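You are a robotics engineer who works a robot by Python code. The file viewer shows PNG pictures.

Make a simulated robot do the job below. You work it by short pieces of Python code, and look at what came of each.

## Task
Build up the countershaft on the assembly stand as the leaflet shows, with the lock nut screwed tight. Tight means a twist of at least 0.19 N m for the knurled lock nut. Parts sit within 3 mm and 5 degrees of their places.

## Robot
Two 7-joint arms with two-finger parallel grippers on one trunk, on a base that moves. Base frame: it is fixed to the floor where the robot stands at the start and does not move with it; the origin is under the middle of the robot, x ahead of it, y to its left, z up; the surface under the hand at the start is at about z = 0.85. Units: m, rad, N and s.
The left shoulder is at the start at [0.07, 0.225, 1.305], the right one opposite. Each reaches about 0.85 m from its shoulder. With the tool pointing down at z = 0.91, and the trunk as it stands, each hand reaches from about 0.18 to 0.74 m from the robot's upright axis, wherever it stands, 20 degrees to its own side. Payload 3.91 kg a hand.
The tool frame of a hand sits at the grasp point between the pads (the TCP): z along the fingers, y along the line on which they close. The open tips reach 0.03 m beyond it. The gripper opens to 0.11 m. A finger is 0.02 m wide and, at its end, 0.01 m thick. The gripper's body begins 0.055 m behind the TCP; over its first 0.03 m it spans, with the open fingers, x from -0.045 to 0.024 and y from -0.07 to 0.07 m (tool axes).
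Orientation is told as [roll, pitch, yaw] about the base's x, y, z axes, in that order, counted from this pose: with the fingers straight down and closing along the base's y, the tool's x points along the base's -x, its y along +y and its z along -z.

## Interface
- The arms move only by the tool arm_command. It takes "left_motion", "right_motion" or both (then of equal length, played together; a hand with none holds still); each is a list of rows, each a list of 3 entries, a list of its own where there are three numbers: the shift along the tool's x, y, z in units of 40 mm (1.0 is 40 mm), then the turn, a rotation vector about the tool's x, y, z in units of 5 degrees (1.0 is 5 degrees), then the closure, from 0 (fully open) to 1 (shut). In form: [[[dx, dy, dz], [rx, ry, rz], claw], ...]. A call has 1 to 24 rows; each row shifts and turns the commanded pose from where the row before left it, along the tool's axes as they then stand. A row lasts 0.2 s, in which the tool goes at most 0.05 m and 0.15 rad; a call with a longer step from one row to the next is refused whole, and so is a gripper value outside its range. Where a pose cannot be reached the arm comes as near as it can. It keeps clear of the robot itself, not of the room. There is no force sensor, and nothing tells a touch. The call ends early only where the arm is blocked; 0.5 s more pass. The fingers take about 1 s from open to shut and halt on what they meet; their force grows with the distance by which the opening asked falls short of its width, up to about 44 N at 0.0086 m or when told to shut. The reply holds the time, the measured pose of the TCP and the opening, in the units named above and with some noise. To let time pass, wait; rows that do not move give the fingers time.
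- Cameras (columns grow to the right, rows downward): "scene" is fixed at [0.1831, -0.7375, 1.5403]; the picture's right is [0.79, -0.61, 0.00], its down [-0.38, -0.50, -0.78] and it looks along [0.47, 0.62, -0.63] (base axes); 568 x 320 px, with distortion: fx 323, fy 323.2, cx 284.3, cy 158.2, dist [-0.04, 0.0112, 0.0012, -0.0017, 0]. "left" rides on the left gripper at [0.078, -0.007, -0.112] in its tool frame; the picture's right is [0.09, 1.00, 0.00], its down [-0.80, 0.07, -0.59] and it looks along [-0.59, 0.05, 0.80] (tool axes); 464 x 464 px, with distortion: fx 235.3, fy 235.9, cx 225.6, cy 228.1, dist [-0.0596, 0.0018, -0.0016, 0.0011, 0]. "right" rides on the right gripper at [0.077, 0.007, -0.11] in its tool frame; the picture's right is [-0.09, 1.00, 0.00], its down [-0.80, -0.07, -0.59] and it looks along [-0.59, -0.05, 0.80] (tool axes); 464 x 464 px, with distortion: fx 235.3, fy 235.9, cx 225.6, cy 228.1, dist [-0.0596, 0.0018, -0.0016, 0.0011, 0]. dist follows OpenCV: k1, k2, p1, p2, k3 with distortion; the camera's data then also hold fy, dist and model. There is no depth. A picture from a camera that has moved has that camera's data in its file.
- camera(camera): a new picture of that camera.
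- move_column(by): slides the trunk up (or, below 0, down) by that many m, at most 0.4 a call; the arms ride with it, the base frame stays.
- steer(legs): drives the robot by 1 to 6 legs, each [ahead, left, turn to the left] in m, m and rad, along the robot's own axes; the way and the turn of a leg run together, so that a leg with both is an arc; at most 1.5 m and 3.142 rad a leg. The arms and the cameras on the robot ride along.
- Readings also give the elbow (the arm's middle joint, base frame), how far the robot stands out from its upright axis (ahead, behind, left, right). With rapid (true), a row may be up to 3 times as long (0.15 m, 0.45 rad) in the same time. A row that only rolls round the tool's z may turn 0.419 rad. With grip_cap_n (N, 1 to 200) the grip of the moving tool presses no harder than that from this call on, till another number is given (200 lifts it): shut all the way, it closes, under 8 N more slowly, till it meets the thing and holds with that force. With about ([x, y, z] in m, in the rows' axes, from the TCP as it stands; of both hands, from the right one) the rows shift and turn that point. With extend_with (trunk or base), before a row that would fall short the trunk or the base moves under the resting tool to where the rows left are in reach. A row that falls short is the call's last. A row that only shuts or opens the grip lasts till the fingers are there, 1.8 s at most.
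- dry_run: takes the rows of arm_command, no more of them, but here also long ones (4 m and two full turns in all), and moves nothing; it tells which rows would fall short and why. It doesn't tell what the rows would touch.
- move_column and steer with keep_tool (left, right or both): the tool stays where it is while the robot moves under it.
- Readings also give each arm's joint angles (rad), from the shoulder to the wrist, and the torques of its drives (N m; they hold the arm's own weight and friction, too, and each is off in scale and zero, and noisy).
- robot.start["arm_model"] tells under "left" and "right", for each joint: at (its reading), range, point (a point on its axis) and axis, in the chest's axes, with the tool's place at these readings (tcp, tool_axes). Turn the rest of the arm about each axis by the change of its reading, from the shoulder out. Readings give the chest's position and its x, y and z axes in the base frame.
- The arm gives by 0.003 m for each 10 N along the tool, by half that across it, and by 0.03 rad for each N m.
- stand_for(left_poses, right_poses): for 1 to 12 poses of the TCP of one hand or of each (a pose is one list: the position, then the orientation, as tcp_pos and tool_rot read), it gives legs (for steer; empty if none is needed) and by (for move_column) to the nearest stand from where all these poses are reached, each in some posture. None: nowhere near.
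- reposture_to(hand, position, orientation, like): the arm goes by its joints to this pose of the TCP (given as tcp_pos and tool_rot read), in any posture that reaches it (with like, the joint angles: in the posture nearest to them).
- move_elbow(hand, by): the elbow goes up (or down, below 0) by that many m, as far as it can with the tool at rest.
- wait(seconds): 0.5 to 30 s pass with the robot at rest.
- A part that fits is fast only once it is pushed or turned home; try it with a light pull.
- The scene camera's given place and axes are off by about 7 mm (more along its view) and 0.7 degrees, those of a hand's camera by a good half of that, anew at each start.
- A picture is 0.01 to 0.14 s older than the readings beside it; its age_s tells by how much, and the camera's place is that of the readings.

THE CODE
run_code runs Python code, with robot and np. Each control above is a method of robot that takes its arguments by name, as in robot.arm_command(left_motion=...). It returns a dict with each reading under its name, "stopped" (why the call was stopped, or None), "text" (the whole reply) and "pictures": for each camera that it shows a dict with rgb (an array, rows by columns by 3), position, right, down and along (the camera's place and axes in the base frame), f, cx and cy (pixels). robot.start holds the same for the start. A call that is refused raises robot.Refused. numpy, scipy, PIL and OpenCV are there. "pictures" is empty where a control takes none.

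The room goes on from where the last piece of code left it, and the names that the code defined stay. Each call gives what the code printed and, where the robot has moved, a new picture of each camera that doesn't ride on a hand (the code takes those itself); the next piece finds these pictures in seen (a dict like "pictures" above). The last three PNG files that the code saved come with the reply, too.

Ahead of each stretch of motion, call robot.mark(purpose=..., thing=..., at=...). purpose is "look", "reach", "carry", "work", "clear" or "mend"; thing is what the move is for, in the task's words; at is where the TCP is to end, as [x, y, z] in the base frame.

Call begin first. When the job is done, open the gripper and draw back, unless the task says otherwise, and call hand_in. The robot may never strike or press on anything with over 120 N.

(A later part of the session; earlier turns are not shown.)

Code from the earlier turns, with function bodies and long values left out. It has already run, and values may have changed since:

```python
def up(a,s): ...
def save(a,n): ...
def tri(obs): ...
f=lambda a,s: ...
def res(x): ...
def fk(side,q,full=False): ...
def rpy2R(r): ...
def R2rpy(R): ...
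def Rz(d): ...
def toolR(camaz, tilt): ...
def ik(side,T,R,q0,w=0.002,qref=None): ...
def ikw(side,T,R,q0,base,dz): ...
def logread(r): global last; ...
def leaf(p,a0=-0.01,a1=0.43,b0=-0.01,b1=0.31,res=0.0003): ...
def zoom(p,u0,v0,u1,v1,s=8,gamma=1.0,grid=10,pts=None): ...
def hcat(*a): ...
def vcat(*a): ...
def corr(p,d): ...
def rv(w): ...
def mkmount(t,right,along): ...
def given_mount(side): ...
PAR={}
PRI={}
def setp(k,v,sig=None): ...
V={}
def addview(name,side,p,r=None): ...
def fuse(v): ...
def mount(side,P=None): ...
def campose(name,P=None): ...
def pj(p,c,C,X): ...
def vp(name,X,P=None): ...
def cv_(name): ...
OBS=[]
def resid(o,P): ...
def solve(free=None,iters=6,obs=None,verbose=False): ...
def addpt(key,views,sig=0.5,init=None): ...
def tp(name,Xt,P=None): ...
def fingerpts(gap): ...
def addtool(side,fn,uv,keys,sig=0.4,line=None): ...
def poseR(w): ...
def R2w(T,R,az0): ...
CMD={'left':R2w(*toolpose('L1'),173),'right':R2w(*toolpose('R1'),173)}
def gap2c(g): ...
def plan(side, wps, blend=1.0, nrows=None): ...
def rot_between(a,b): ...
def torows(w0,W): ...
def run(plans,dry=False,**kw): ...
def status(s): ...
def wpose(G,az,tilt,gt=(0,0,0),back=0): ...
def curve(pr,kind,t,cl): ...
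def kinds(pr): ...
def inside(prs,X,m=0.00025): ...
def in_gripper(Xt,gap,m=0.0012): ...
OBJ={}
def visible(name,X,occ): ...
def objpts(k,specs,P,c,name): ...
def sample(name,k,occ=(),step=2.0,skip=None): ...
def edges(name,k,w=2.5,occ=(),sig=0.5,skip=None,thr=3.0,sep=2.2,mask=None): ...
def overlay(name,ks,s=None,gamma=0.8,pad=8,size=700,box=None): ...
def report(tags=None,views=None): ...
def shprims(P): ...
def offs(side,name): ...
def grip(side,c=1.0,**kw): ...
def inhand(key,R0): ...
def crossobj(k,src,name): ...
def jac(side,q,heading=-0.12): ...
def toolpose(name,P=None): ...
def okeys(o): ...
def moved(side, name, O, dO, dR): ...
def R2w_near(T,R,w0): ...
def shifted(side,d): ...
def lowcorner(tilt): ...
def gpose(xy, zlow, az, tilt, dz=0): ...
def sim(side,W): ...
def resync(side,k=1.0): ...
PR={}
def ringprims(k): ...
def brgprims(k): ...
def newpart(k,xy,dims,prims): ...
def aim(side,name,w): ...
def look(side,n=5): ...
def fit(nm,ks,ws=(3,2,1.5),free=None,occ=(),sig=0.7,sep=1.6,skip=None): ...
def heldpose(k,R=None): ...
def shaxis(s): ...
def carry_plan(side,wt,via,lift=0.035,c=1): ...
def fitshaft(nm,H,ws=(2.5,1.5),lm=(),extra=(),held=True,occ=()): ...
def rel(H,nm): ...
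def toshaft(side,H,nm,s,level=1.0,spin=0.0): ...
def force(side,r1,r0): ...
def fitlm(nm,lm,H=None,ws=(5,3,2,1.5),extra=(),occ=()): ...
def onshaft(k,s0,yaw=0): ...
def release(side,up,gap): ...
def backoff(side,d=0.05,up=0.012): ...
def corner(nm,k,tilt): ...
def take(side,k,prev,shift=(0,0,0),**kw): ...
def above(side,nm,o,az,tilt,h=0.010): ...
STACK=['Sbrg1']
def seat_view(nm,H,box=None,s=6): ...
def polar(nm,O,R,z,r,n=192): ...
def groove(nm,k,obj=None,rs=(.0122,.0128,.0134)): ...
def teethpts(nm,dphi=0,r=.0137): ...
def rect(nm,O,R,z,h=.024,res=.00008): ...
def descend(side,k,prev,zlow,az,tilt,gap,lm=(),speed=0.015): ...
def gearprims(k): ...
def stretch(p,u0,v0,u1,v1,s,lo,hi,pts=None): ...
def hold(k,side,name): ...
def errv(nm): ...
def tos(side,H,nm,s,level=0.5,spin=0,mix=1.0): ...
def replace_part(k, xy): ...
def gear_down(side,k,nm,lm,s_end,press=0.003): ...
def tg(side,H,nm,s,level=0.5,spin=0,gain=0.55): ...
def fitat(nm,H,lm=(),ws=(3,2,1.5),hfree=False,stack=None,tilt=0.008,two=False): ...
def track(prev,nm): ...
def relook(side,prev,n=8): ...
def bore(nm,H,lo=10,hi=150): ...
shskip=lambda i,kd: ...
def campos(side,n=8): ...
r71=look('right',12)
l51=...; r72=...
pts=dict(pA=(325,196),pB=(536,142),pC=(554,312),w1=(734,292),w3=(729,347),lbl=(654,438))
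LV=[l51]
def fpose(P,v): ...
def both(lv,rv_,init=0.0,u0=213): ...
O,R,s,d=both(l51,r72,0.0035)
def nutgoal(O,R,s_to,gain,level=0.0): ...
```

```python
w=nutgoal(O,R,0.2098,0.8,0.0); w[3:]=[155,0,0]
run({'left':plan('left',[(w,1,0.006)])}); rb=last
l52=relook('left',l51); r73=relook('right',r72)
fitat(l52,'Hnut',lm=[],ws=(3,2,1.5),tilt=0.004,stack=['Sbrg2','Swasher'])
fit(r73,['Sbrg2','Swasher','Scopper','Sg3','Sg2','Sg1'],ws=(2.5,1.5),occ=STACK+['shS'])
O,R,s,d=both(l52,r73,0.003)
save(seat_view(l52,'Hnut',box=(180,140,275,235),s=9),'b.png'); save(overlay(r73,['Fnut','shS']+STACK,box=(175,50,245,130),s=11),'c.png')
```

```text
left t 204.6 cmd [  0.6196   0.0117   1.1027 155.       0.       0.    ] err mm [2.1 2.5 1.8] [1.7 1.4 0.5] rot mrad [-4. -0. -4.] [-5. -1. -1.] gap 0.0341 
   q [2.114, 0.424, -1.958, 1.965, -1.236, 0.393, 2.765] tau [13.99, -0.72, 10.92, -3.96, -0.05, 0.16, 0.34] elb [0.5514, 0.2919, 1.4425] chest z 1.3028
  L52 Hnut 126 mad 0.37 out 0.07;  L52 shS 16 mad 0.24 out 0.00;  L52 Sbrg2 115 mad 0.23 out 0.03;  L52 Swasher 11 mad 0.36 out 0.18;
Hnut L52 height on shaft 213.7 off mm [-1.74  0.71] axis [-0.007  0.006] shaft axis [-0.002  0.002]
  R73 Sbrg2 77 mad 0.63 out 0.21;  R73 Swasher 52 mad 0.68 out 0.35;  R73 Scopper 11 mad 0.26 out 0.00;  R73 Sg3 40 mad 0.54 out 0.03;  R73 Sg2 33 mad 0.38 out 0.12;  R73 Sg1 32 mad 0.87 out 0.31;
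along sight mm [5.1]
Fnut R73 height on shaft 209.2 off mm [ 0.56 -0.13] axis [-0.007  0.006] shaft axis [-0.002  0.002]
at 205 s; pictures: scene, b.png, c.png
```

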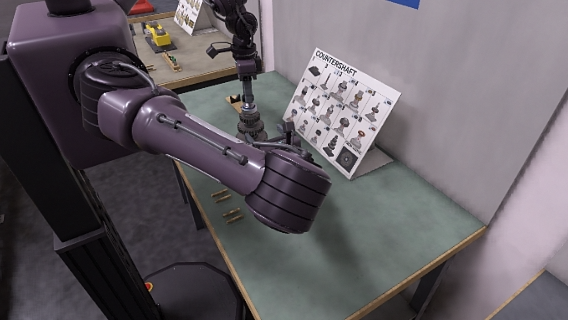

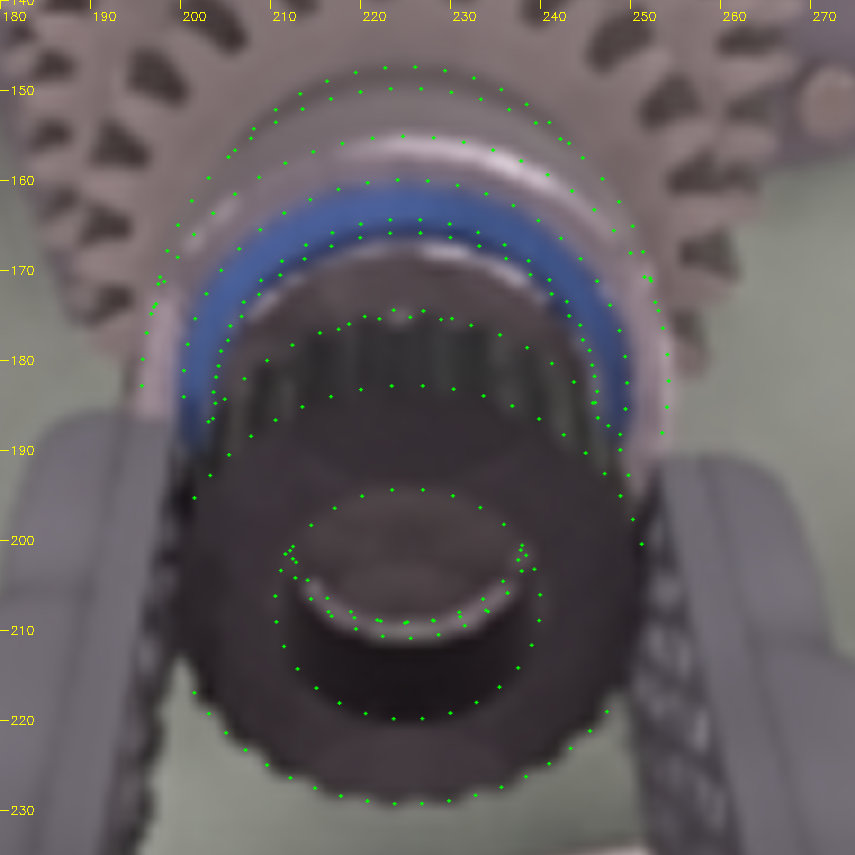

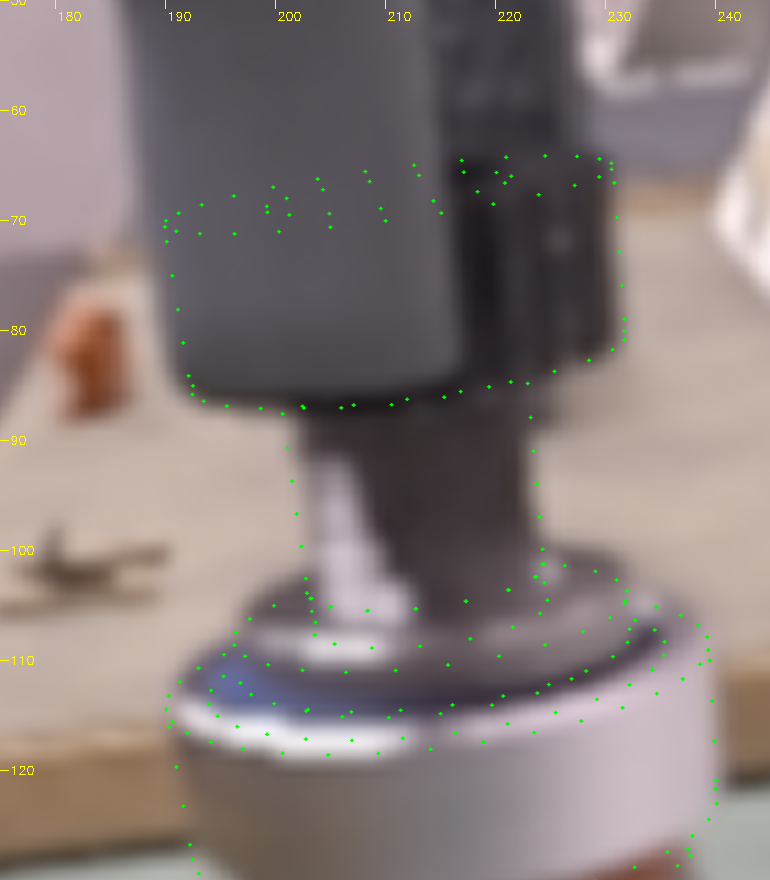

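```python
run({'left':plan('left',[(shifted('left',[-0.0001,0,-0.006]),1,0.003)])}); force('left',last,rb)
l53=relook('left',l52); r74=relook('right',r73)
fitat(l53,'Hnut',lm=[],ws=(3,2,1.5),tilt=0.004,stack=['Sbrg2','Swasher'])
fit(r74,['Sbrg2','Swasher','Scopper','Sg3','Sg2','Sg1'],ws=(2.5,1.5),occ=STACK+['shS'])
O,R,s,d=both(l53,r74,0.003)
save(seat_view(l53,'Hnut',box=(180,140,275,235),s=9),'b.png'); save(overlay(r74,['Fnut','shS']+STACK,box=(175,50,245,130),s=11),'c.png')
```

```text
left t 206.1 cmd [  0.6195   0.0117   1.0967 155.       0.       0.    ] err mm [ 3.1  1.4 -0.4] [ 3.3  1.4 -0.1] rot mrad [-4. -0. -4.] [-4. -2. -1.] gap 0.0341 
   q [2.098, 0.422, -1.963, 1.969, -1.229, 0.374, 2.77] tau [14.31, -0.56, 10.74, -3.52, -0.12, 0.5, 0.29] elb [0.5553, 0.2897, 1.4379] chest z 1.3028
force on hand (N) [ 1.3 -1.3 -1.4]
  L53 Hnut 114 mad 0.36 out 0.09;  L53 shS 2 mad 0.23 out 0.00;  L53 Sbrg2 96 mad 0.21 out 0.02;  L53 Swasher 17 mad 0.35 out 0.00;
Hnut L53 height on shaft 204.4 off mm [-1.47  0.24] axis [-0.007  0.005] shaft axis [0.    0.001]
  R74 Sbrg2 77 mad 0.47 out 0.12;  R74 Swasher 52 mad 0.54 out 0.21;  R74 Scopper 11 mad 0.34 out 0.00;  R74 Sg3 42 mad 0.54 out 0.14;  R74 Sg2 39 mad 0.43 out 0.05;  R74 Sg1 31 mad 0.67 out 0.29;
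along sight mm [2.8]
Fnut R74 height on shaft 201.9 off mm [-0.2  -0.22] axis [-0.007  0.005] shaft axis [0.    0.001]
at 206 s; pictures: scene, b.png, c.png
```

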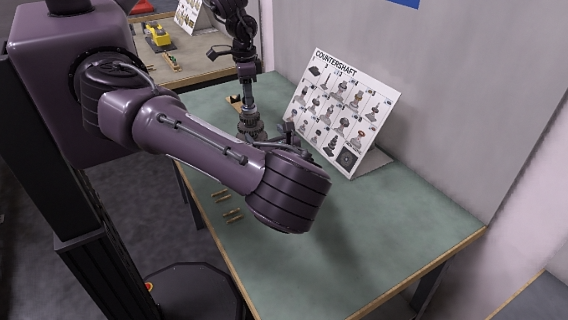

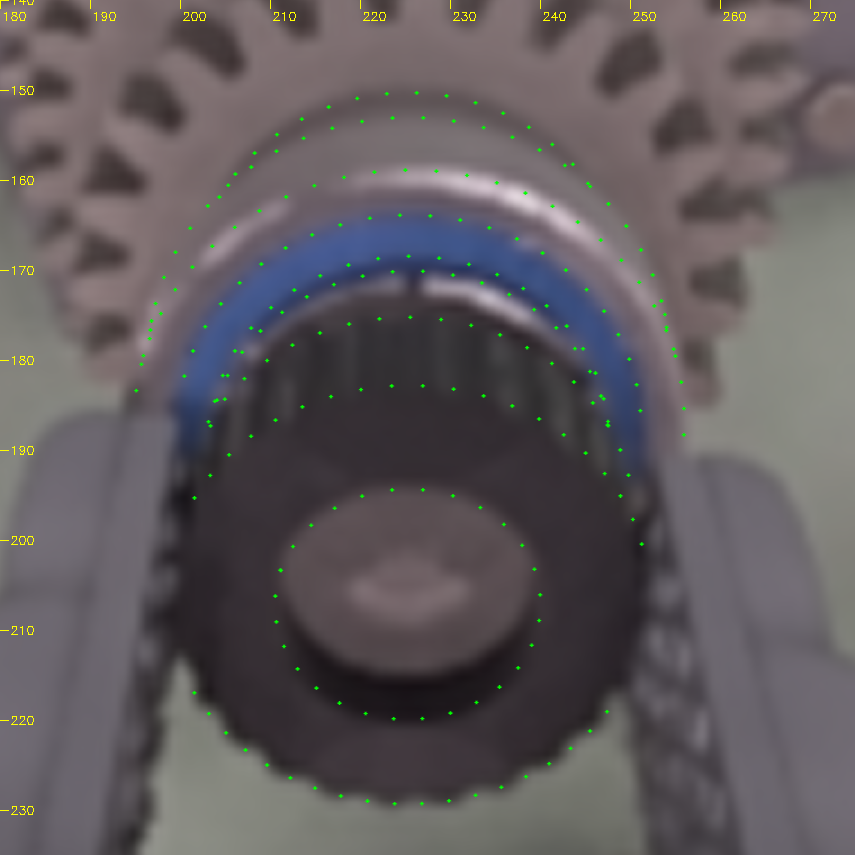

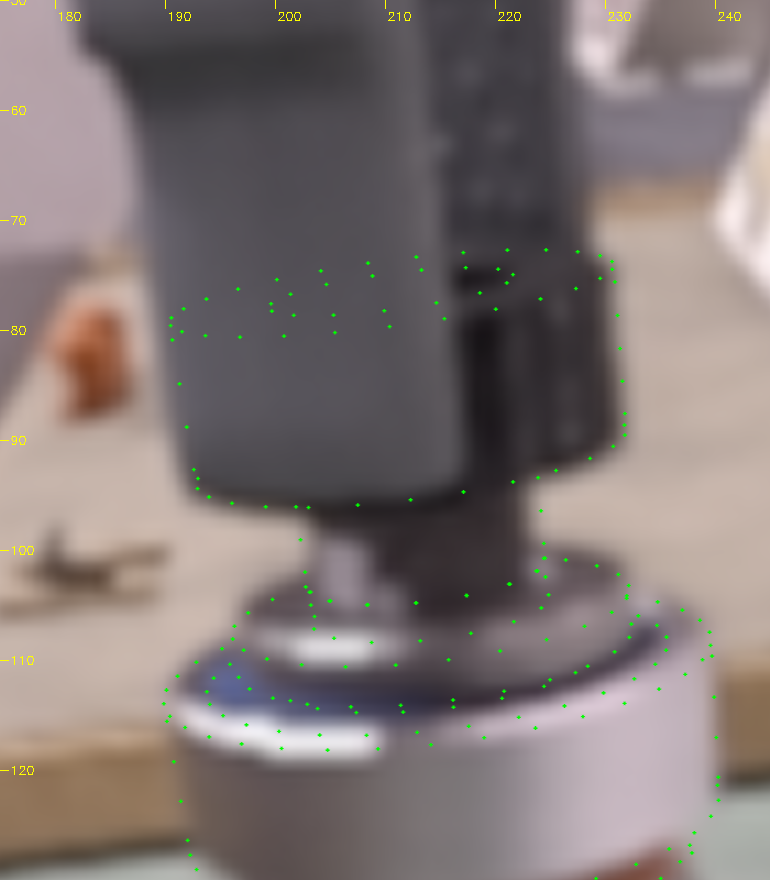

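```python
def state(lprev,rprev,init=0.003,u0=213):
    l=relook('left',lprev); r=relook('right',rprev)
    fitat(l,'Hnut',lm=[],ws=(3,2,1.5),tilt=0.004,stack=['Sbrg2','Swasher'])
    fit(r,['Sbrg2','Scopper','Sg3','Sg2','Sg1'],ws=(2.5,1.5),occ=STACK+['shS'])
    out=both(l,r,init,u0)
    save(seat_view(l,'Hnut',box=(180,145,275,240),s=9),'b.png'); save(overlay(r,['Fnut','shS']+STACK,box=(175,60,245,140),s=11),'c.png')
    return l,r,out
rc=last
run({'left':plan('left',[(shifted('left',[0,0,-0.006]),1,0.003)])}); force('left',last,rc)
l54,r75,(O,R,s,d)=state(l53,r74)
```

```text
left t 207.2 cmd [  0.6195   0.0117   1.0907 155.       0.       0.    ] err mm [1.8 1.8 4.8] [3.1 1.  4.2] rot mrad [-5. -1. -4.] [-4. -2. -3.] gap 0.0341 
   q [2.093, 0.421, -1.963, 1.967, -1.227, 0.368, 2.768] tau [10.76, -1.21, 7.53, -2.91, 0.13, 0.49, 0.24] elb [0.5527, 0.2895, 1.4387] chest z 1.303
force on hand (N) [-1.9  0.4 11.7]
  L54 Hnut 109 mad 0.34 out 0.05;  L54 shS 3 mad 0.06 out 0.00;  L54 Sbrg2 97 mad 0.23 out 0.04;  L54 Swasher 17 mad 0.28 out 0.00;
Hnut L54 height on shaft 203.2 off mm [-1.39  0.1 ] axis [-0.008  0.005] shaft axis [-0.     0.001]
  R75 Sbrg2 77 mad 0.54 out 0.12;  R75 Scopper 10 mad 0.18 out 0.00;  R75 Sg3 42 mad 0.53 out 0.05;  R75 Sg2 37 mad 0.36 out 0.03;  R75 Sg1 33 mad 0.76 out 0.30;
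along sight mm [3.]
Fnut R75 height on shaft 200.6 off mm [-0.05 -0.39] axis [-0.008  0.005] shaft axis [-0.     0.001]
at 207 s; pictures: scene, b.png, c.png
```

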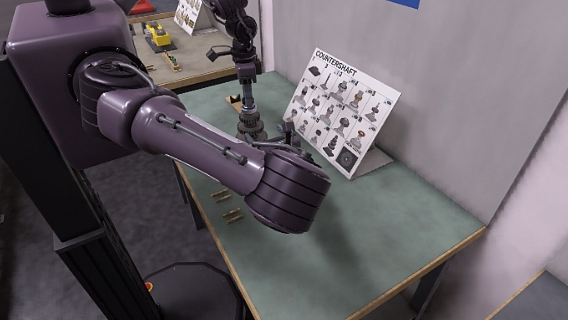

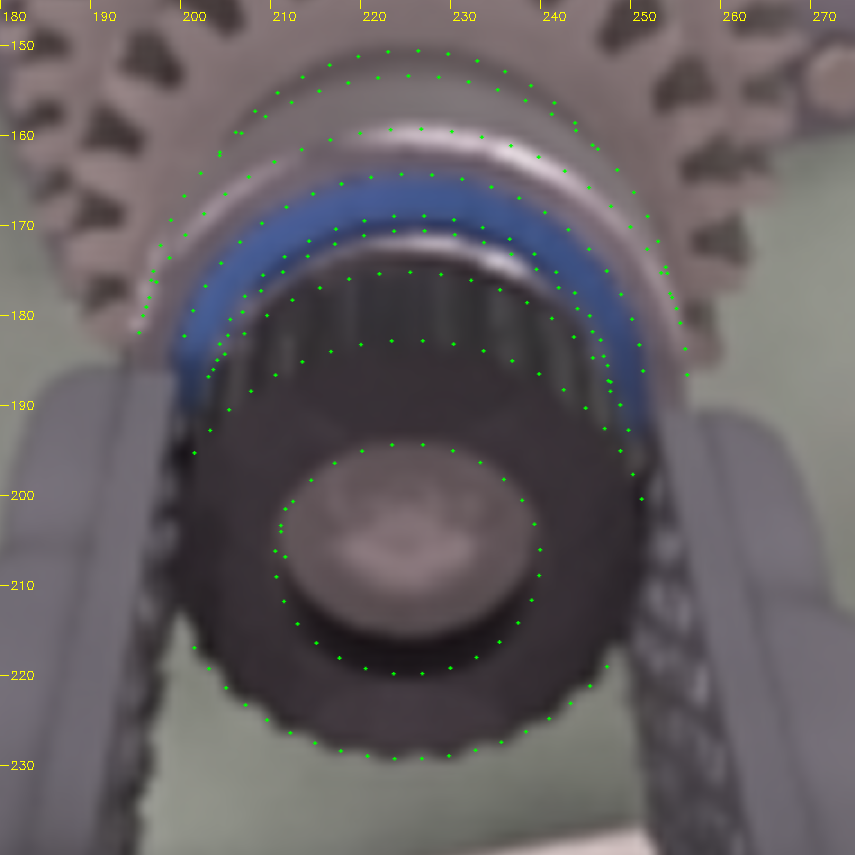

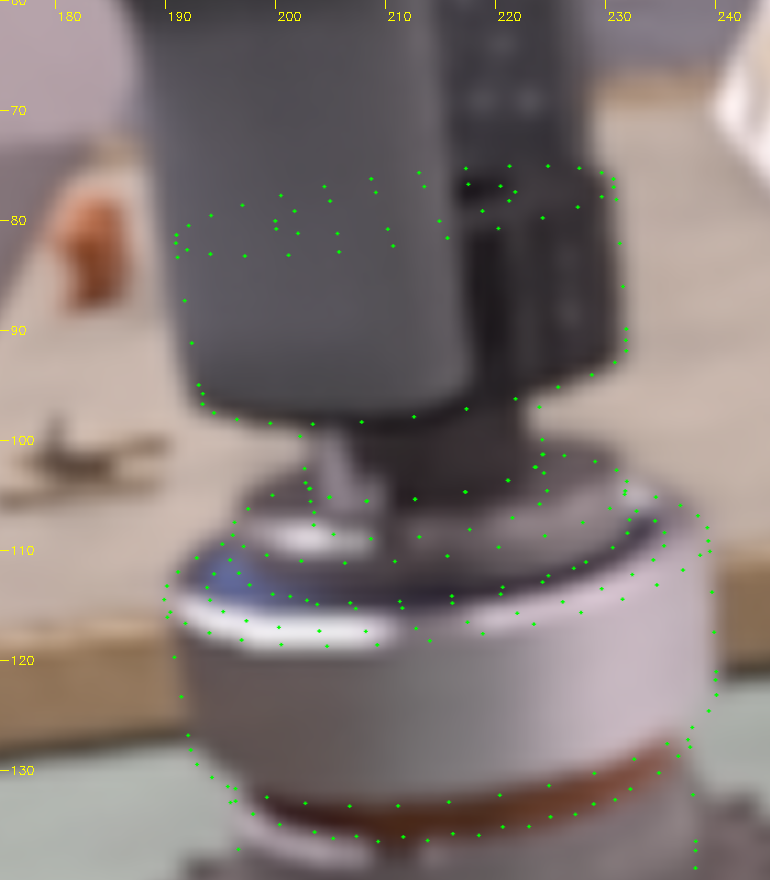

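```python
def rollrows(az1,claw,step=22.0):
    a0=CMD['left'][3]; D=az1-a0; N=int(np.ceil(abs(D)/step+1)) if abs(D)>step else 1
    v=np.ones(N)
    if N>=3: v[0]=v[-1]=0.5
    W=np.tile(np.r_[CMD['left'],claw],(N,1)); W[:,3]=a0+D*np.cumsum(v)/v.sum(); return W
W=rollrows(-165,1,17); print(len(W),torows(CMD['left'],W)[:2])
t=robot.dry_run(left_motion=torows(CMD['left'],W))['text']; print(t)
if 'every row' in t:
    robot.mark(purpose='work',thing='knurled lock nut',at=[0.6225,0.0135,1.085])
    rd=last; run({'left':W}); force('left',last,rb)
    l55=look('left',8); r76=relook('right',r75); fit(r76,['Sbrg2','Scopper','Sg3','Sg2','Sg1'],ws=(2.5,1.5),occ=STACK+['shS'])
    save(up(V[l55]['img'],2),'a.png'); save(hcat(up(V[r75]['img'][60:140,175:250],8),up(V[r76]['img'][60:140,175:250],8)),'c.png')
```

```text
20 [[[0.0, 0.0, 0.0], [0.0, 0.0, 1.68421052631579], 1.0], [[0.0, 0.0, 0.0], [0.0, 0.0, 3.3684210526315796], 1.0]]
every row is in reach
left t 211.7 cmd [   0.6195    0.0117    1.0907 -165.        0.        0.    ] err mm [1.  0.2 4. ] [0.5 2.2 2.1] rot mrad [-4. -6.  0.] [ -3. -11.   1.] gap 0.0341 
   q [2.414, 0.241, -2.327, 2.026, -0.78, 0.52, -2.646] tau [10.1, -0.62, 6.54, -3.91, 0.52, 0.55, 0.24] elb [0.5082, 0.2453, 1.5161] chest z 1.303
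force on hand (N) [-5.8 -1.5 13.9]
  R76 Sbrg2 73 mad 0.72 out 0.32;  R76 Scopper 11 mad 0.21 out 0.00;  R76 Sg3 43 mad 0.43 out 0.02;  R76 Sg2 35 mad 0.26 out 0.06;  R76 Sg1 33 mad 0.44 out 0.15;
at 212 s; pictures: scene, a.png, c.png
```

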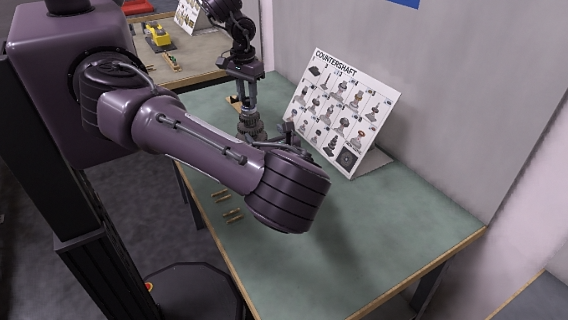

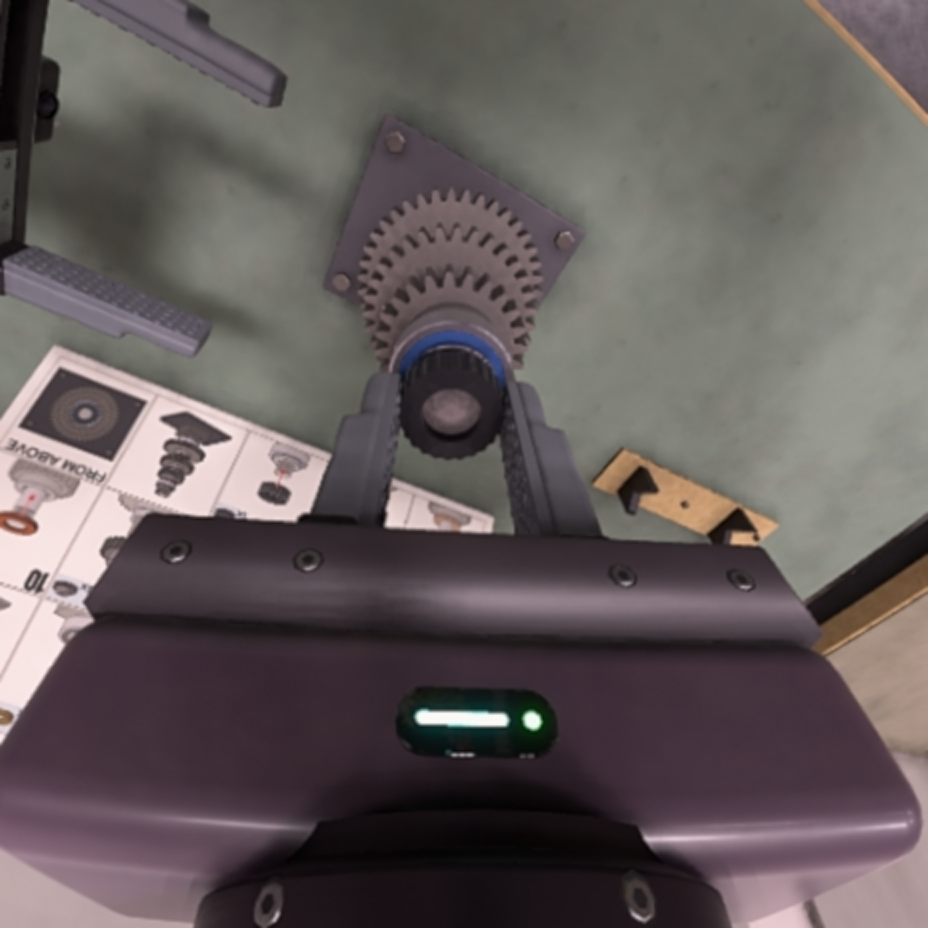

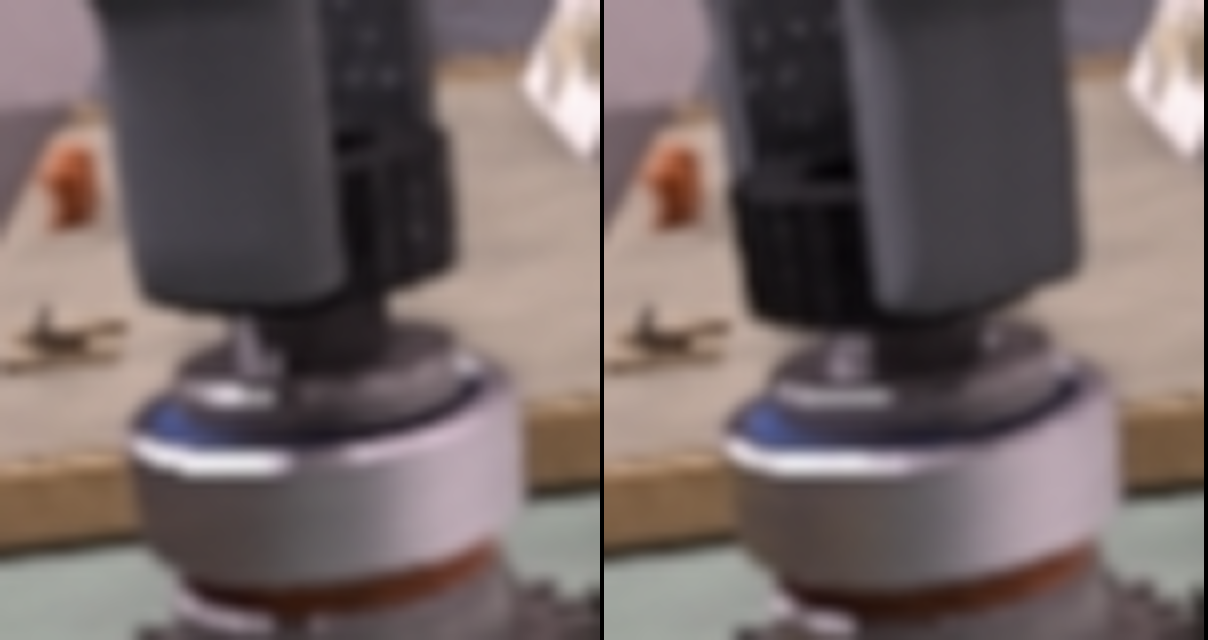

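```python
onshaft('nut',0.2); 
def nuth(rv_,side,init=None):
    # side: 'L' or 'R' part of the nut that the finger leaves free
    if init: PAR['s_nut'][0]=init
    PRI['s_nut']=(np.r_[PAR['s_nut'][0],0,0],np.array([.003,.0005,.0005]))
    m={'L':lambda uv:uv[:,0]<204,'R':lambda uv:uv[:,0]>219,'A':lambda uv:uv[:,0]>0}[side]
    for w_ in (3,2,1.5):
        edges(rv_,'Snut',w_,sig=0.7,sep=0.5,mask=m,skip=lambda i,kd:kd.startswith('ci') or kd=='cot')
        solve(free=['s_nut'],iters=3,obs=[o for o in OBS if o['tag']=='Snut' and o['view']==rv_])
    OBS[:]=[o for o in OBS if o['tag']!='Snut']; print(rv_,'nut at mm',np.round(PAR['s_nut']*1e3,2)); return PAR['s_nut'][0]
nuth(r75,'R',0.2006); nuth(r76,'L',0.199)
save(overlay(r76,['Snut','shS']+STACK,box=(175,60,245,140),s=11),'c.png')
save(hcat(stretch(V[l54]['p'],195,165,255,235,9,20,130),stretch(V[l55]['p'],195,165,255,235,9,20,130)),'b.png')
```

```text
R75 nut at mm [200.31  -0.18   0.03]
R76 nut at mm [199.15  -0.17   0.01]
at 212 s; pictures: c.png, b.png
```

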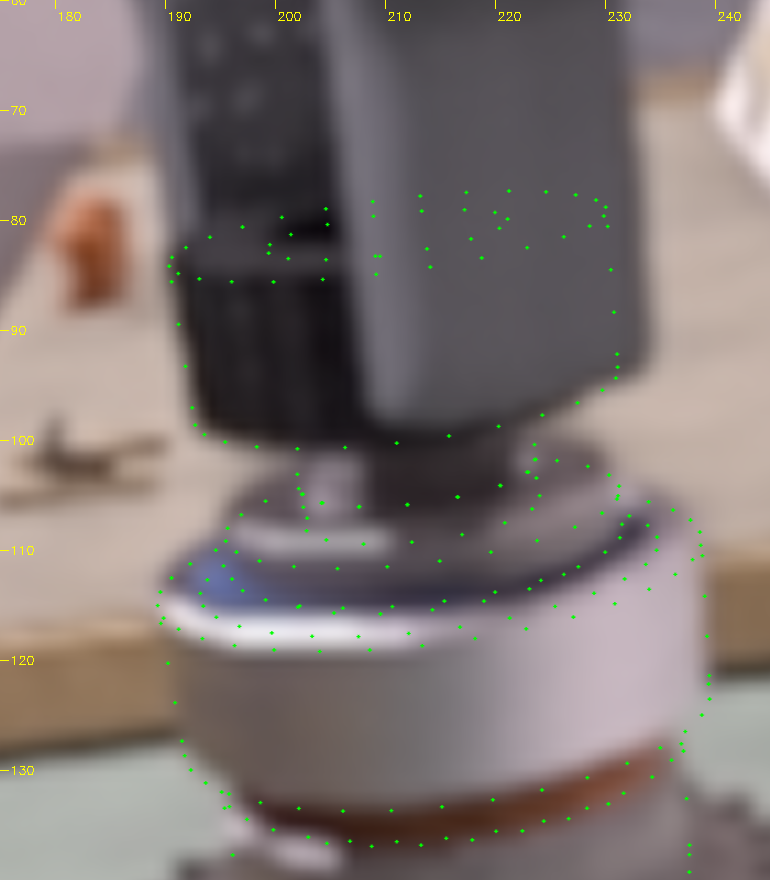

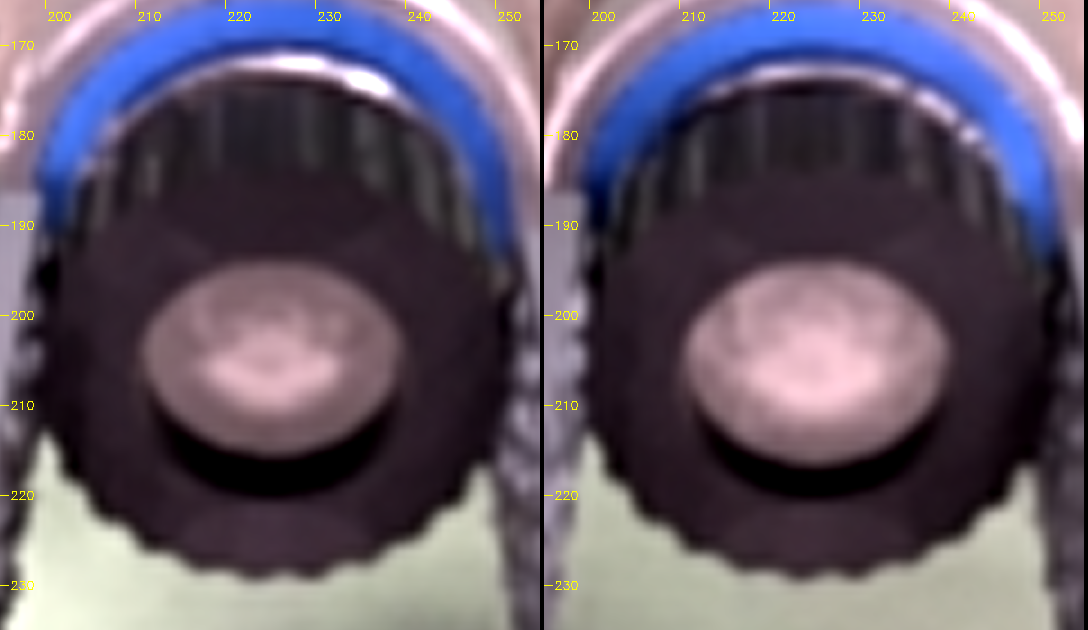

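```python
def rollrows(az1,claw,dz=0.0,step=23.0,end=8.0,dxy=(0,0)):
    a0=CMD['left'][3]; D=az1-a0; sg=np.sign(D)
    if abs(D)<=2*end: v=np.ones(int(np.ceil(abs(D)/end))); v=v*abs(D)/len(v)
    else: n=int(np.ceil((abs(D)-2*end)/step)); v=np.r_[end,np.ones(n)*(abs(D)-2*end)/n,end]
    W=np.tile(np.r_[CMD['left'],claw],(len(v),1)); W[:,3]=a0+sg*np.cumsum(v); W[:,2]+=dz; W[:,:2]+=dxy; return W
OPEN=gap2c(0.047)
def windback(az1=155,ease=0.0):
    W=rollrows(az1,OPEN,dz=ease); r0=np.r_[shifted('left',[0,0,ease]),1.0]; r1=r0.copy(); r1[6]=OPEN
    W=np.vstack(([r0] if ease else [])+[r1,W]); t=robot.dry_run(left_motion=torows(CMD['left'],W))['text']
    if 'every row' not in t: print(t); return None
    return run({'left':W})
def snap(lref,rprev,side='R',init=None):
    l=relook('left',lref); r=relook('right',rprev); fit(r,['Sbrg2','Scopper','Sg3','Sg2','Sg1'],ws=(2.5,1.5),occ=STACK+['shS']); nuth(r,side,init)
    save(overlay(r,['Snut'],box=(175,60,245,140),s=11),'c.png'); return l,r
windback(155,0.0035); rfree=last
l56,r77=snap(l54,r76,'R')
save(hcat(stretch(V[l54]['p'],180,155,270,240,7,10,170),stretch(V[l56]['p'],180,155,270,240,7,10,170)),'b.png')
```

```text
left t 215.9 cmd [  0.6195   0.0117   1.0942 155.       0.       0.    ] err mm [1.6 2.3 0.5] [1.1 0.6 1.6] rot mrad [0. 0. 1.] [-1. -0.  2.] gap 0.0472 
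   q [2.077, 0.424, -1.943, 1.963, -1.251, 0.363, 2.768] tau [14.03, -0.99, 10.24, -3.59, -0.17, 0.15, 0.28] elb [0.5559, 0.2921, 1.4338] chest z 1.3025
  R77 Sbrg2 66 mad 0.57 out 0.11;  R77 Scopper 11 mad 0.44 out 0.00;  R77 Sg3 37 mad 0.73 out 0.27;  R77 Sg2 33 mad 0.65 out 0.18;  R77 Sg1 30 mad 0.76 out 0.27;
R77 nut at mm [199.19   0.98  -0.2 ]
at 216 s; pictures: scene, c.png, b.png
```

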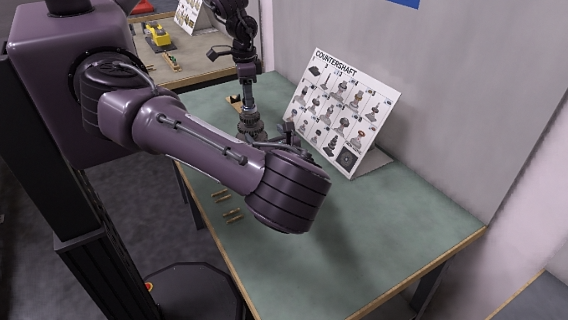

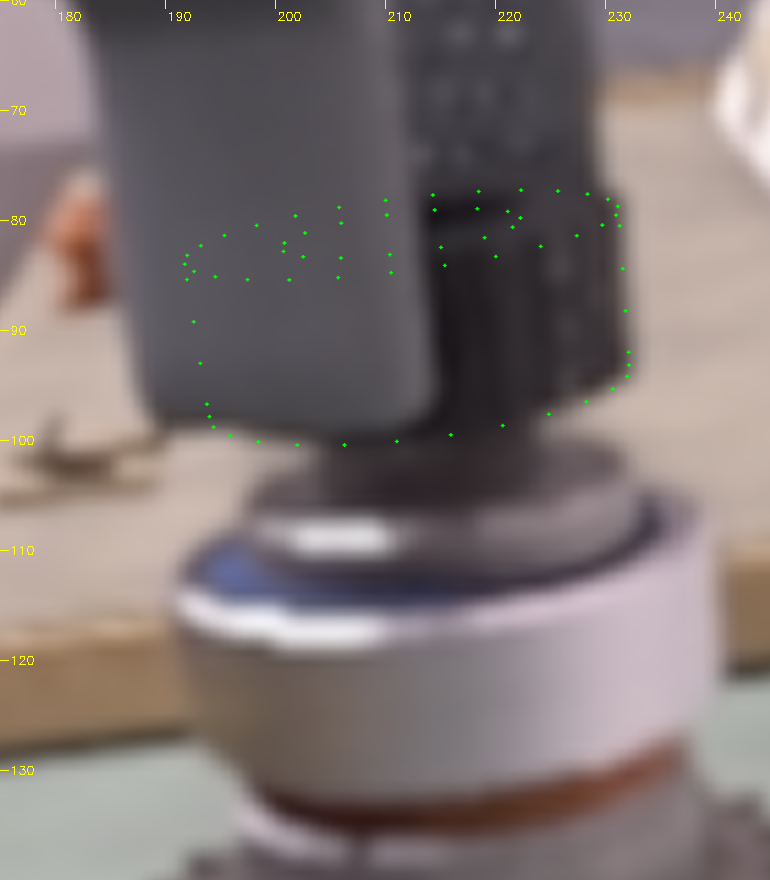

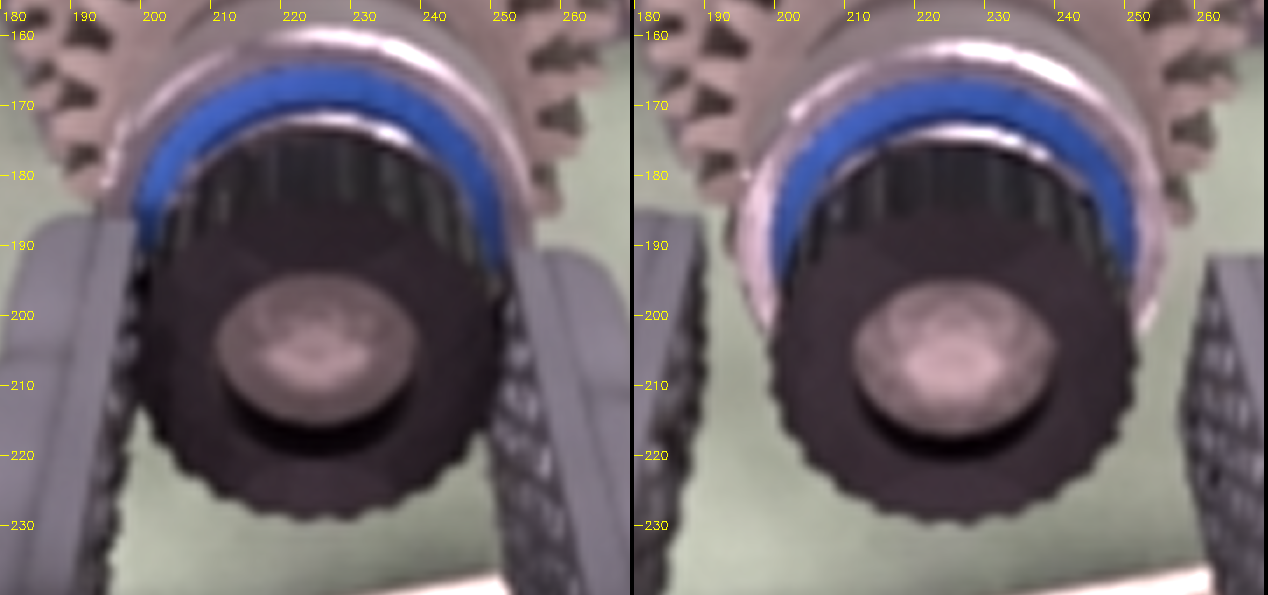

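```python
def stroke(az1=-170,dz=-0.0013,close=True,step=23.0,**kw):
    W=rollrows(az1,1.0,dz=dz,step=step)
    if close: W=np.vstack([np.r_[CMD['left'],1.0],W])
    t=robot.dry_run(left_motion=torows(CMD['left'],W))['text']
    if 'every row' not in t: print(t); return None
    return run({'left':W},**kw)
rp=r77
for i in range(2):
    r=stroke()
    if r is None or r['stopped']: break
    rp=relook('right',rp); fit(rp,['Sbrg2','Scopper','Sg3','Sg2','Sg1'],ws=(2.5,1.5),occ=STACK+['shS']); h=nuth(rp,'L',PAR['s_nut'][0]-0.0013)
    imL=overlay(rp,['Snut'],box=(175,60,245,140),s=9); lend=look('left',6)
    r=windback()
    if r is None or r['stopped']: break
l57,rp=snap(l56,rp,'R'); save(imL,'a.png')
save(hcat(stretch(V[lend]['p'],180,155,270,240,7,10,170),stretch(V[l57]['p'],180,155,270,240,7,10,170)),'b.png')
```

```text
left t 220.1 cmd [   0.6195    0.0117    1.0929 -170.        0.        0.    ] err mm [1.5 2.1 1.7] [ 0.2  0.6 -0.4] rot mrad [ 0. -7.  0.] [  1. -10.  -1.] gap 0.0346 
   q [2.398, 0.257, -2.306, 2.028, -0.81, 0.511, -2.744] tau [12.53, -0.42, 6.76, -4.09, -0.09, 0.54, 0.21] elb [0.5106, 0.2502, 1.5098] chest z 1.303
  R78 Sbrg2 78 mad 0.66 out 0.28;  R78 Scopper 11 mad 0.21 out 0.00;  R78 Sg3 41 mad 0.46 out 0.05;  R78 Sg2 38 mad 0.49 out 0.08;  R78 Sg1 32 mad 0.84 out 0.38;
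R78 nut at mm [197.87   0.34  -0.02]
left t 224.3 cmd [  0.6195   0.0117   1.0929 155.       0.       0.    ] err mm [0.7 1.9 2.2] [0.9 0.5 0.3] rot mrad [-2.  2.  1.] [ 1. -1.  3.] gap 0.0476 
   q [2.063, 0.428, -1.932, 1.965, -1.262, 0.353, 2.768] tau [13.57, -1.06, 10.78, -4.15, -0.13, 0.17, 0.27] elb [0.555, 0.2923, 1.4274] chest z 1.303
left t 228.7 cmd [   0.6195    0.0117    1.0916 -170.        0.        0.    ] err mm [1.5 3.3 1.4] [1.4 0.7 0. ] rot mrad [-6. -2.  1.] [-4. -4.  2.] gap 0.0345 
   q [2.417, 0.243, -2.335, 2.032, -0.768, 0.522, -2.731] tau [13.08, 0.39, 7.03, -4.92, -0.35, 0.58, 0.25] elb [0.5073, 0.2473, 1.5156] chest z 1.3026
  R79 Sbrg2 75 mad 0.55 out 0.12;  R79 Scopper 11 mad 0.23 out 0.00;  R79 Sg3 41 mad 0.48 out 0.05;  R79 Sg2 36 mad 0.39 out 0.00;  R79 Sg1 32 mad 0.61 out 0.25;
R79 nut at mm [196.36   0.59  -0.03]
left t 232.9 cmd [  0.6195   0.0117   1.0916 155.       0.       0.    ] err mm [2.2 1.  1.9] [ 2.5 -0.1  1.6] rot mrad [ 3.  1. -1.] [ 4. -2.  0.] gap 0.0466 
   q [2.07, 0.419, -1.946, 1.963, -1.25, 0.354, 2.77] tau [13.86, -0.26, 10.72, -3.58, -0.15, 0.19, 0.27] elb [0.5589, 0.2875, 1.4336] chest z 1.3045
  R80 Sbrg2 78 mad 0.58 out 0.10;  R80 Scopper 11 mad 0.26 out 0.00;  R80 Sg3 42 mad 0.62 out 0.02;  R80 Sg2 36 mad 0.41 out 0.06;  R80 Sg1 32 mad 0.67 out 0.25;
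R80 nut at mm [195.8    0.11  -0.03]
at 233 s; pictures: scene, c.png, a.png, b.png
```

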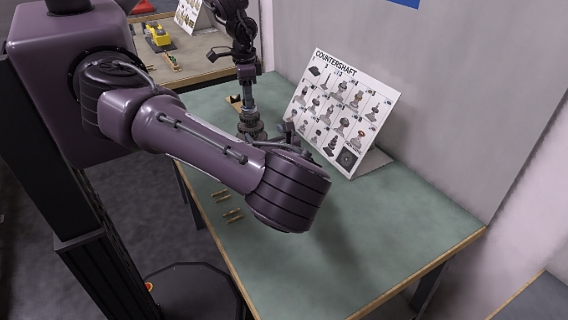

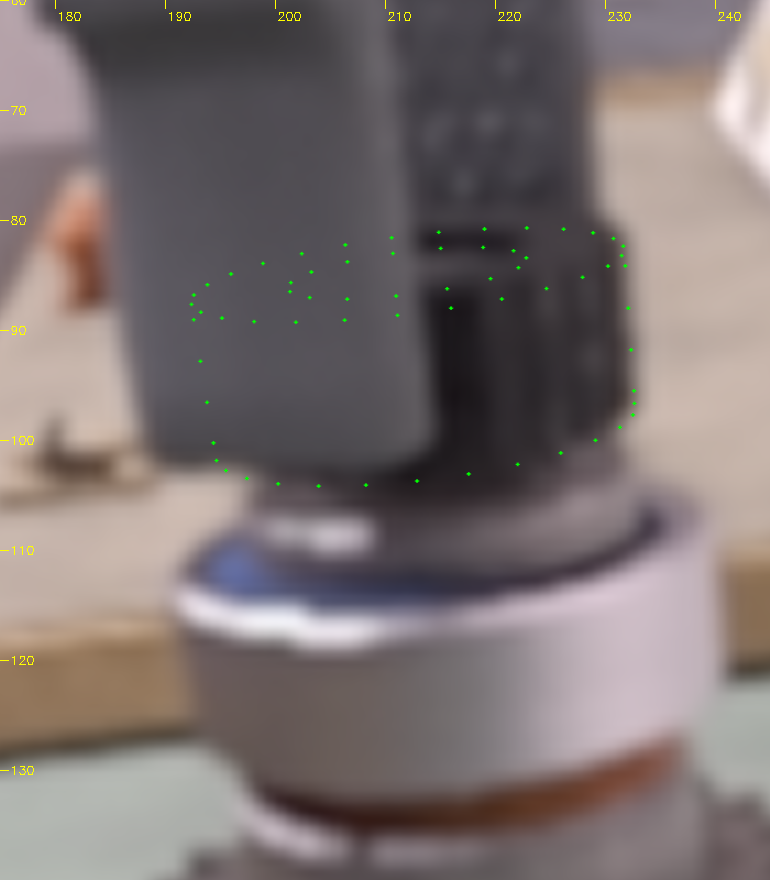

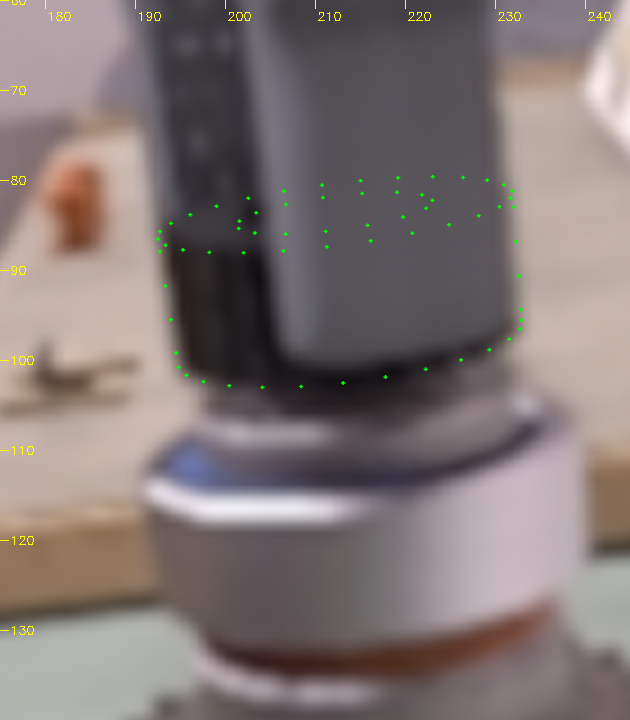

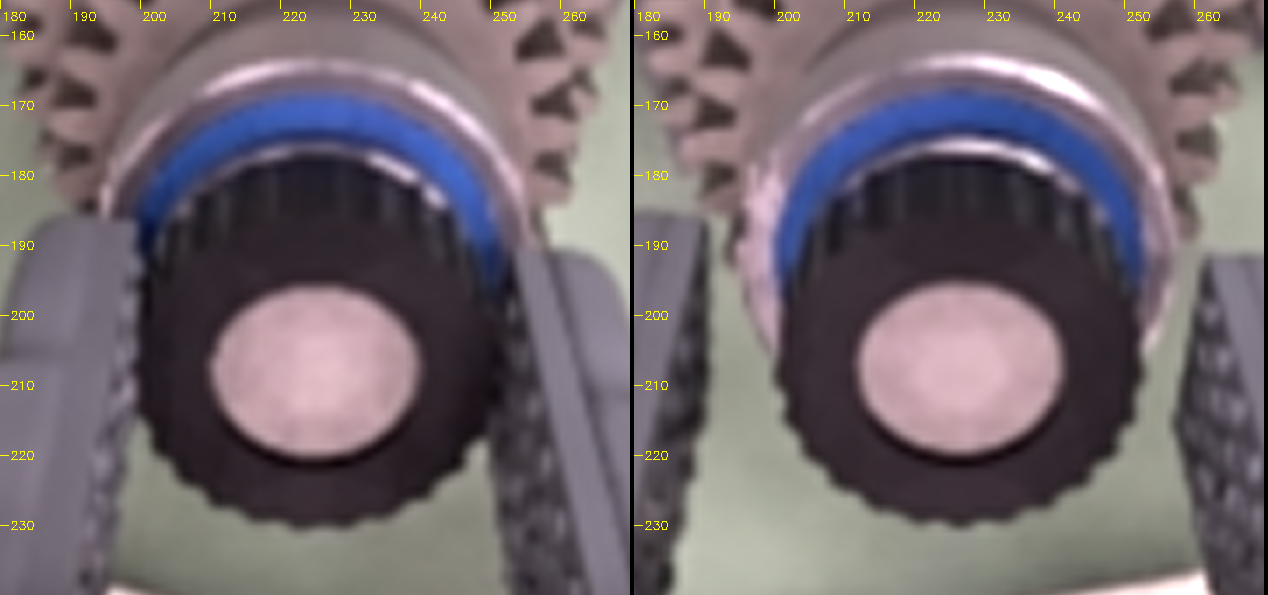

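```python
def cycle_meas():
    global rp,lend,imL
    rp=relook('right',rp); fit(rp,['Sbrg2','Scopper','Sg3','Sg2','Sg1'],ws=(2.5,1.5),occ=STACK+['shS']); h=nuth(rp,'L',PAR['s_nut'][0]-0.001)
    imL=overlay(rp,['Snut'],box=(175,60,245,140),s=9); lend=look('left',6); return h
r=stroke(grip_cap_n=18); cycle_meas(); save(imL,'a.png')
save(hcat(stretch(V[l57]['p'],180,155,270,240,7,10,170),stretch(V[lend]['p'],180,155,270,240,7,10,170)),'b.png')
```

```text
left t 237.5 cmd [   0.6195    0.0117    1.0903 -170.        0.        0.    ] err mm [1.1 1.8 1.7] [2.5 2.  0.6] rot mrad [-2.  4. -6.] [-1.  2. -4.] gap 0.0349 
   q [2.402, 0.25, -2.325, 2.023, -0.787, 0.524, -2.749] tau [12.51, 0.58, 6.1, -4.1, -0.41, 0.42, 0.21] elb [0.5104, 0.2457, 1.5124] chest z 1.3042
  R81 Sbrg2 79 mad 0.51 out 0.14;  R81 Scopper 11 mad 0.29 out 0.00;  R81 Sg3 41 mad 0.52 out 0.05;  R81 Sg2 37 mad 0.40 out 0.03;  R81 Sg1 32 mad 0.64 out 0.22;
R81 nut at mm [194.65   0.45  -0.02]
at 237 s; pictures: scene, a.png, b.png
```

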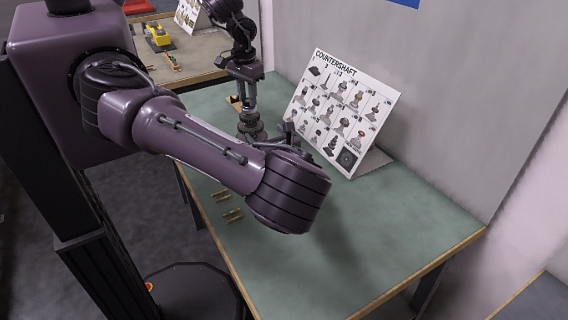

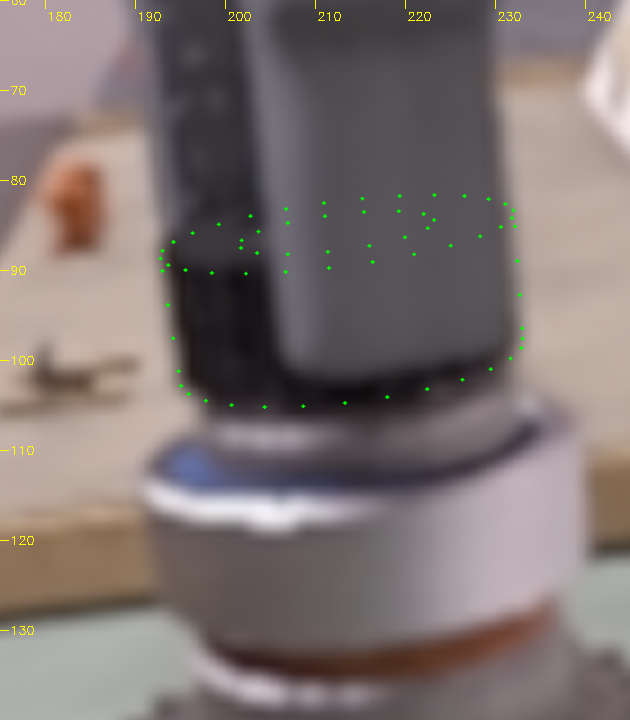

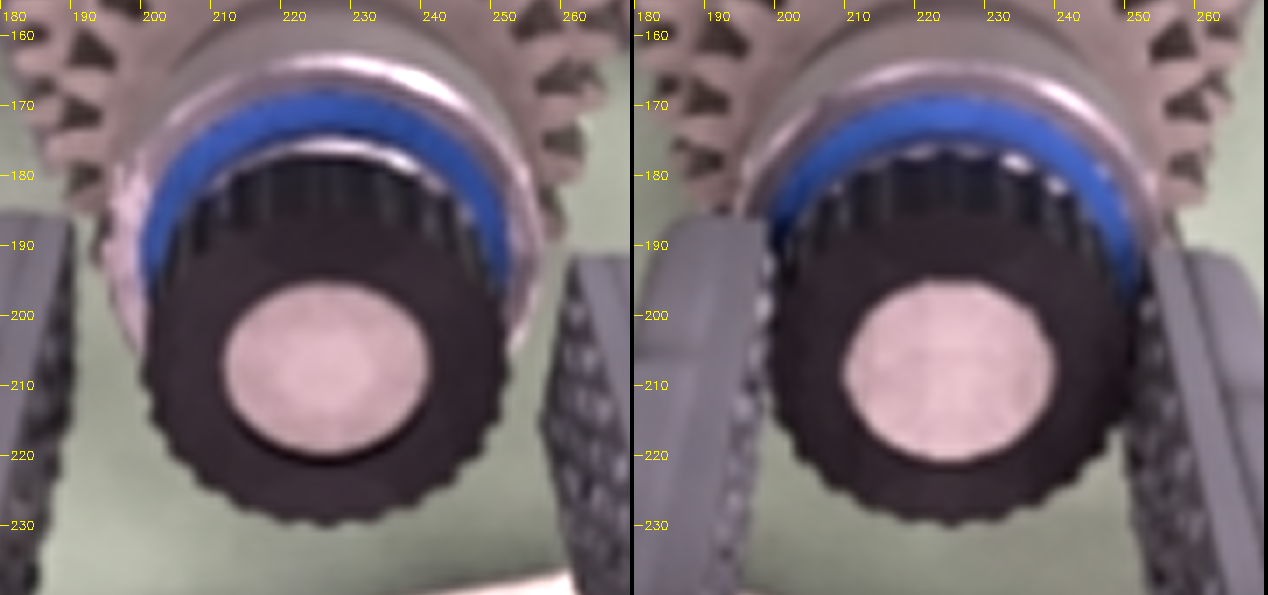

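```python
def tight(r): return r['left_joint torques'][6]<0.08
r=windback()
if r is not None:
    l58=look('left',6)
    r=stroke(-5,dz=-0.0013); print('tau7',r['left_joint torques'][6])
    if not tight(r) and not r['stopped']:
        r=stroke(-170,dz=0,close=False); print('tau7',r['left_joint torques'][6])
    cycle_meas(); save(imL,'a.png')
    save(hcat(stretch(V[l58]['p'],180,155,270,240,7,10,170),stretch(V[lend]['p'],180,155,270,240,7,10,170)),'b.png')
```

```text
left t 242.0 cmd [  0.6195   0.0117   1.0903 155.       0.       0.    ] err mm [0.  2.4 0.4] [-0.8  1.4 -0.1] rot mrad [-1. -4. -2.] [-1. -7. -3.] gap 0.047 
   q [2.066, 0.428, -1.939, 1.972, -1.251, 0.346, 2.772] tau [13.62, -0.49, 10.42, -4.1, -0.01, 0.24, 0.24] elb [0.5568, 0.2871, 1.4294] chest z 1.3022
left t 245.5 cmd [ 0.6195  0.0117  1.089  -5.      0.      0.    ] err mm [0.8 1.2 1.8] [-0.6  2.   1.7] rot mrad [-2. -3. -5.] [-1. -1. -2.] gap 0.0346 
   q [2.325, 0.302, -2.236, 2.012, -0.911, 0.48, 0.089] tau [12.06, -0.36, 8.27, -4.17, -0.17, 0.56, 0.21] elb [0.5235, 0.2632, 1.4935] chest z 1.3024
tau7 0.21
left t 247.7 cmd [   0.6195    0.0117    1.089  -170.        0.        0.    ] err mm [0.3 1.8 1.1] [1.1 0.9 1.3] rot mrad [ 1.  2. -6.] [ 2. -1. -4.] gap 0.0346 
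   q [2.412, 0.232, -2.344, 2.026, -0.759, 0.522, -2.735] tau [13.52, 0.32, 6.64, -4.58, -0.5, 0.33, 0.25] elb [0.5095, 0.2442, 1.5132] chest z 1.3038
tau7 0.25
  R82 Sbrg2 78 mad 0.43 out 0.04;  R82 Scopper 11 mad 0.20 out 0.00;  R82 Sg3 41 mad 0.56 out 0.10;  R82 Sg2 38 mad 0.40 out 0.08;  R82 Sg1 32 mad 0.65 out 0.22;
R82 nut at mm [193.13   0.52  -0.03]
at 248 s; pictures: scene, a.png, b.png
```

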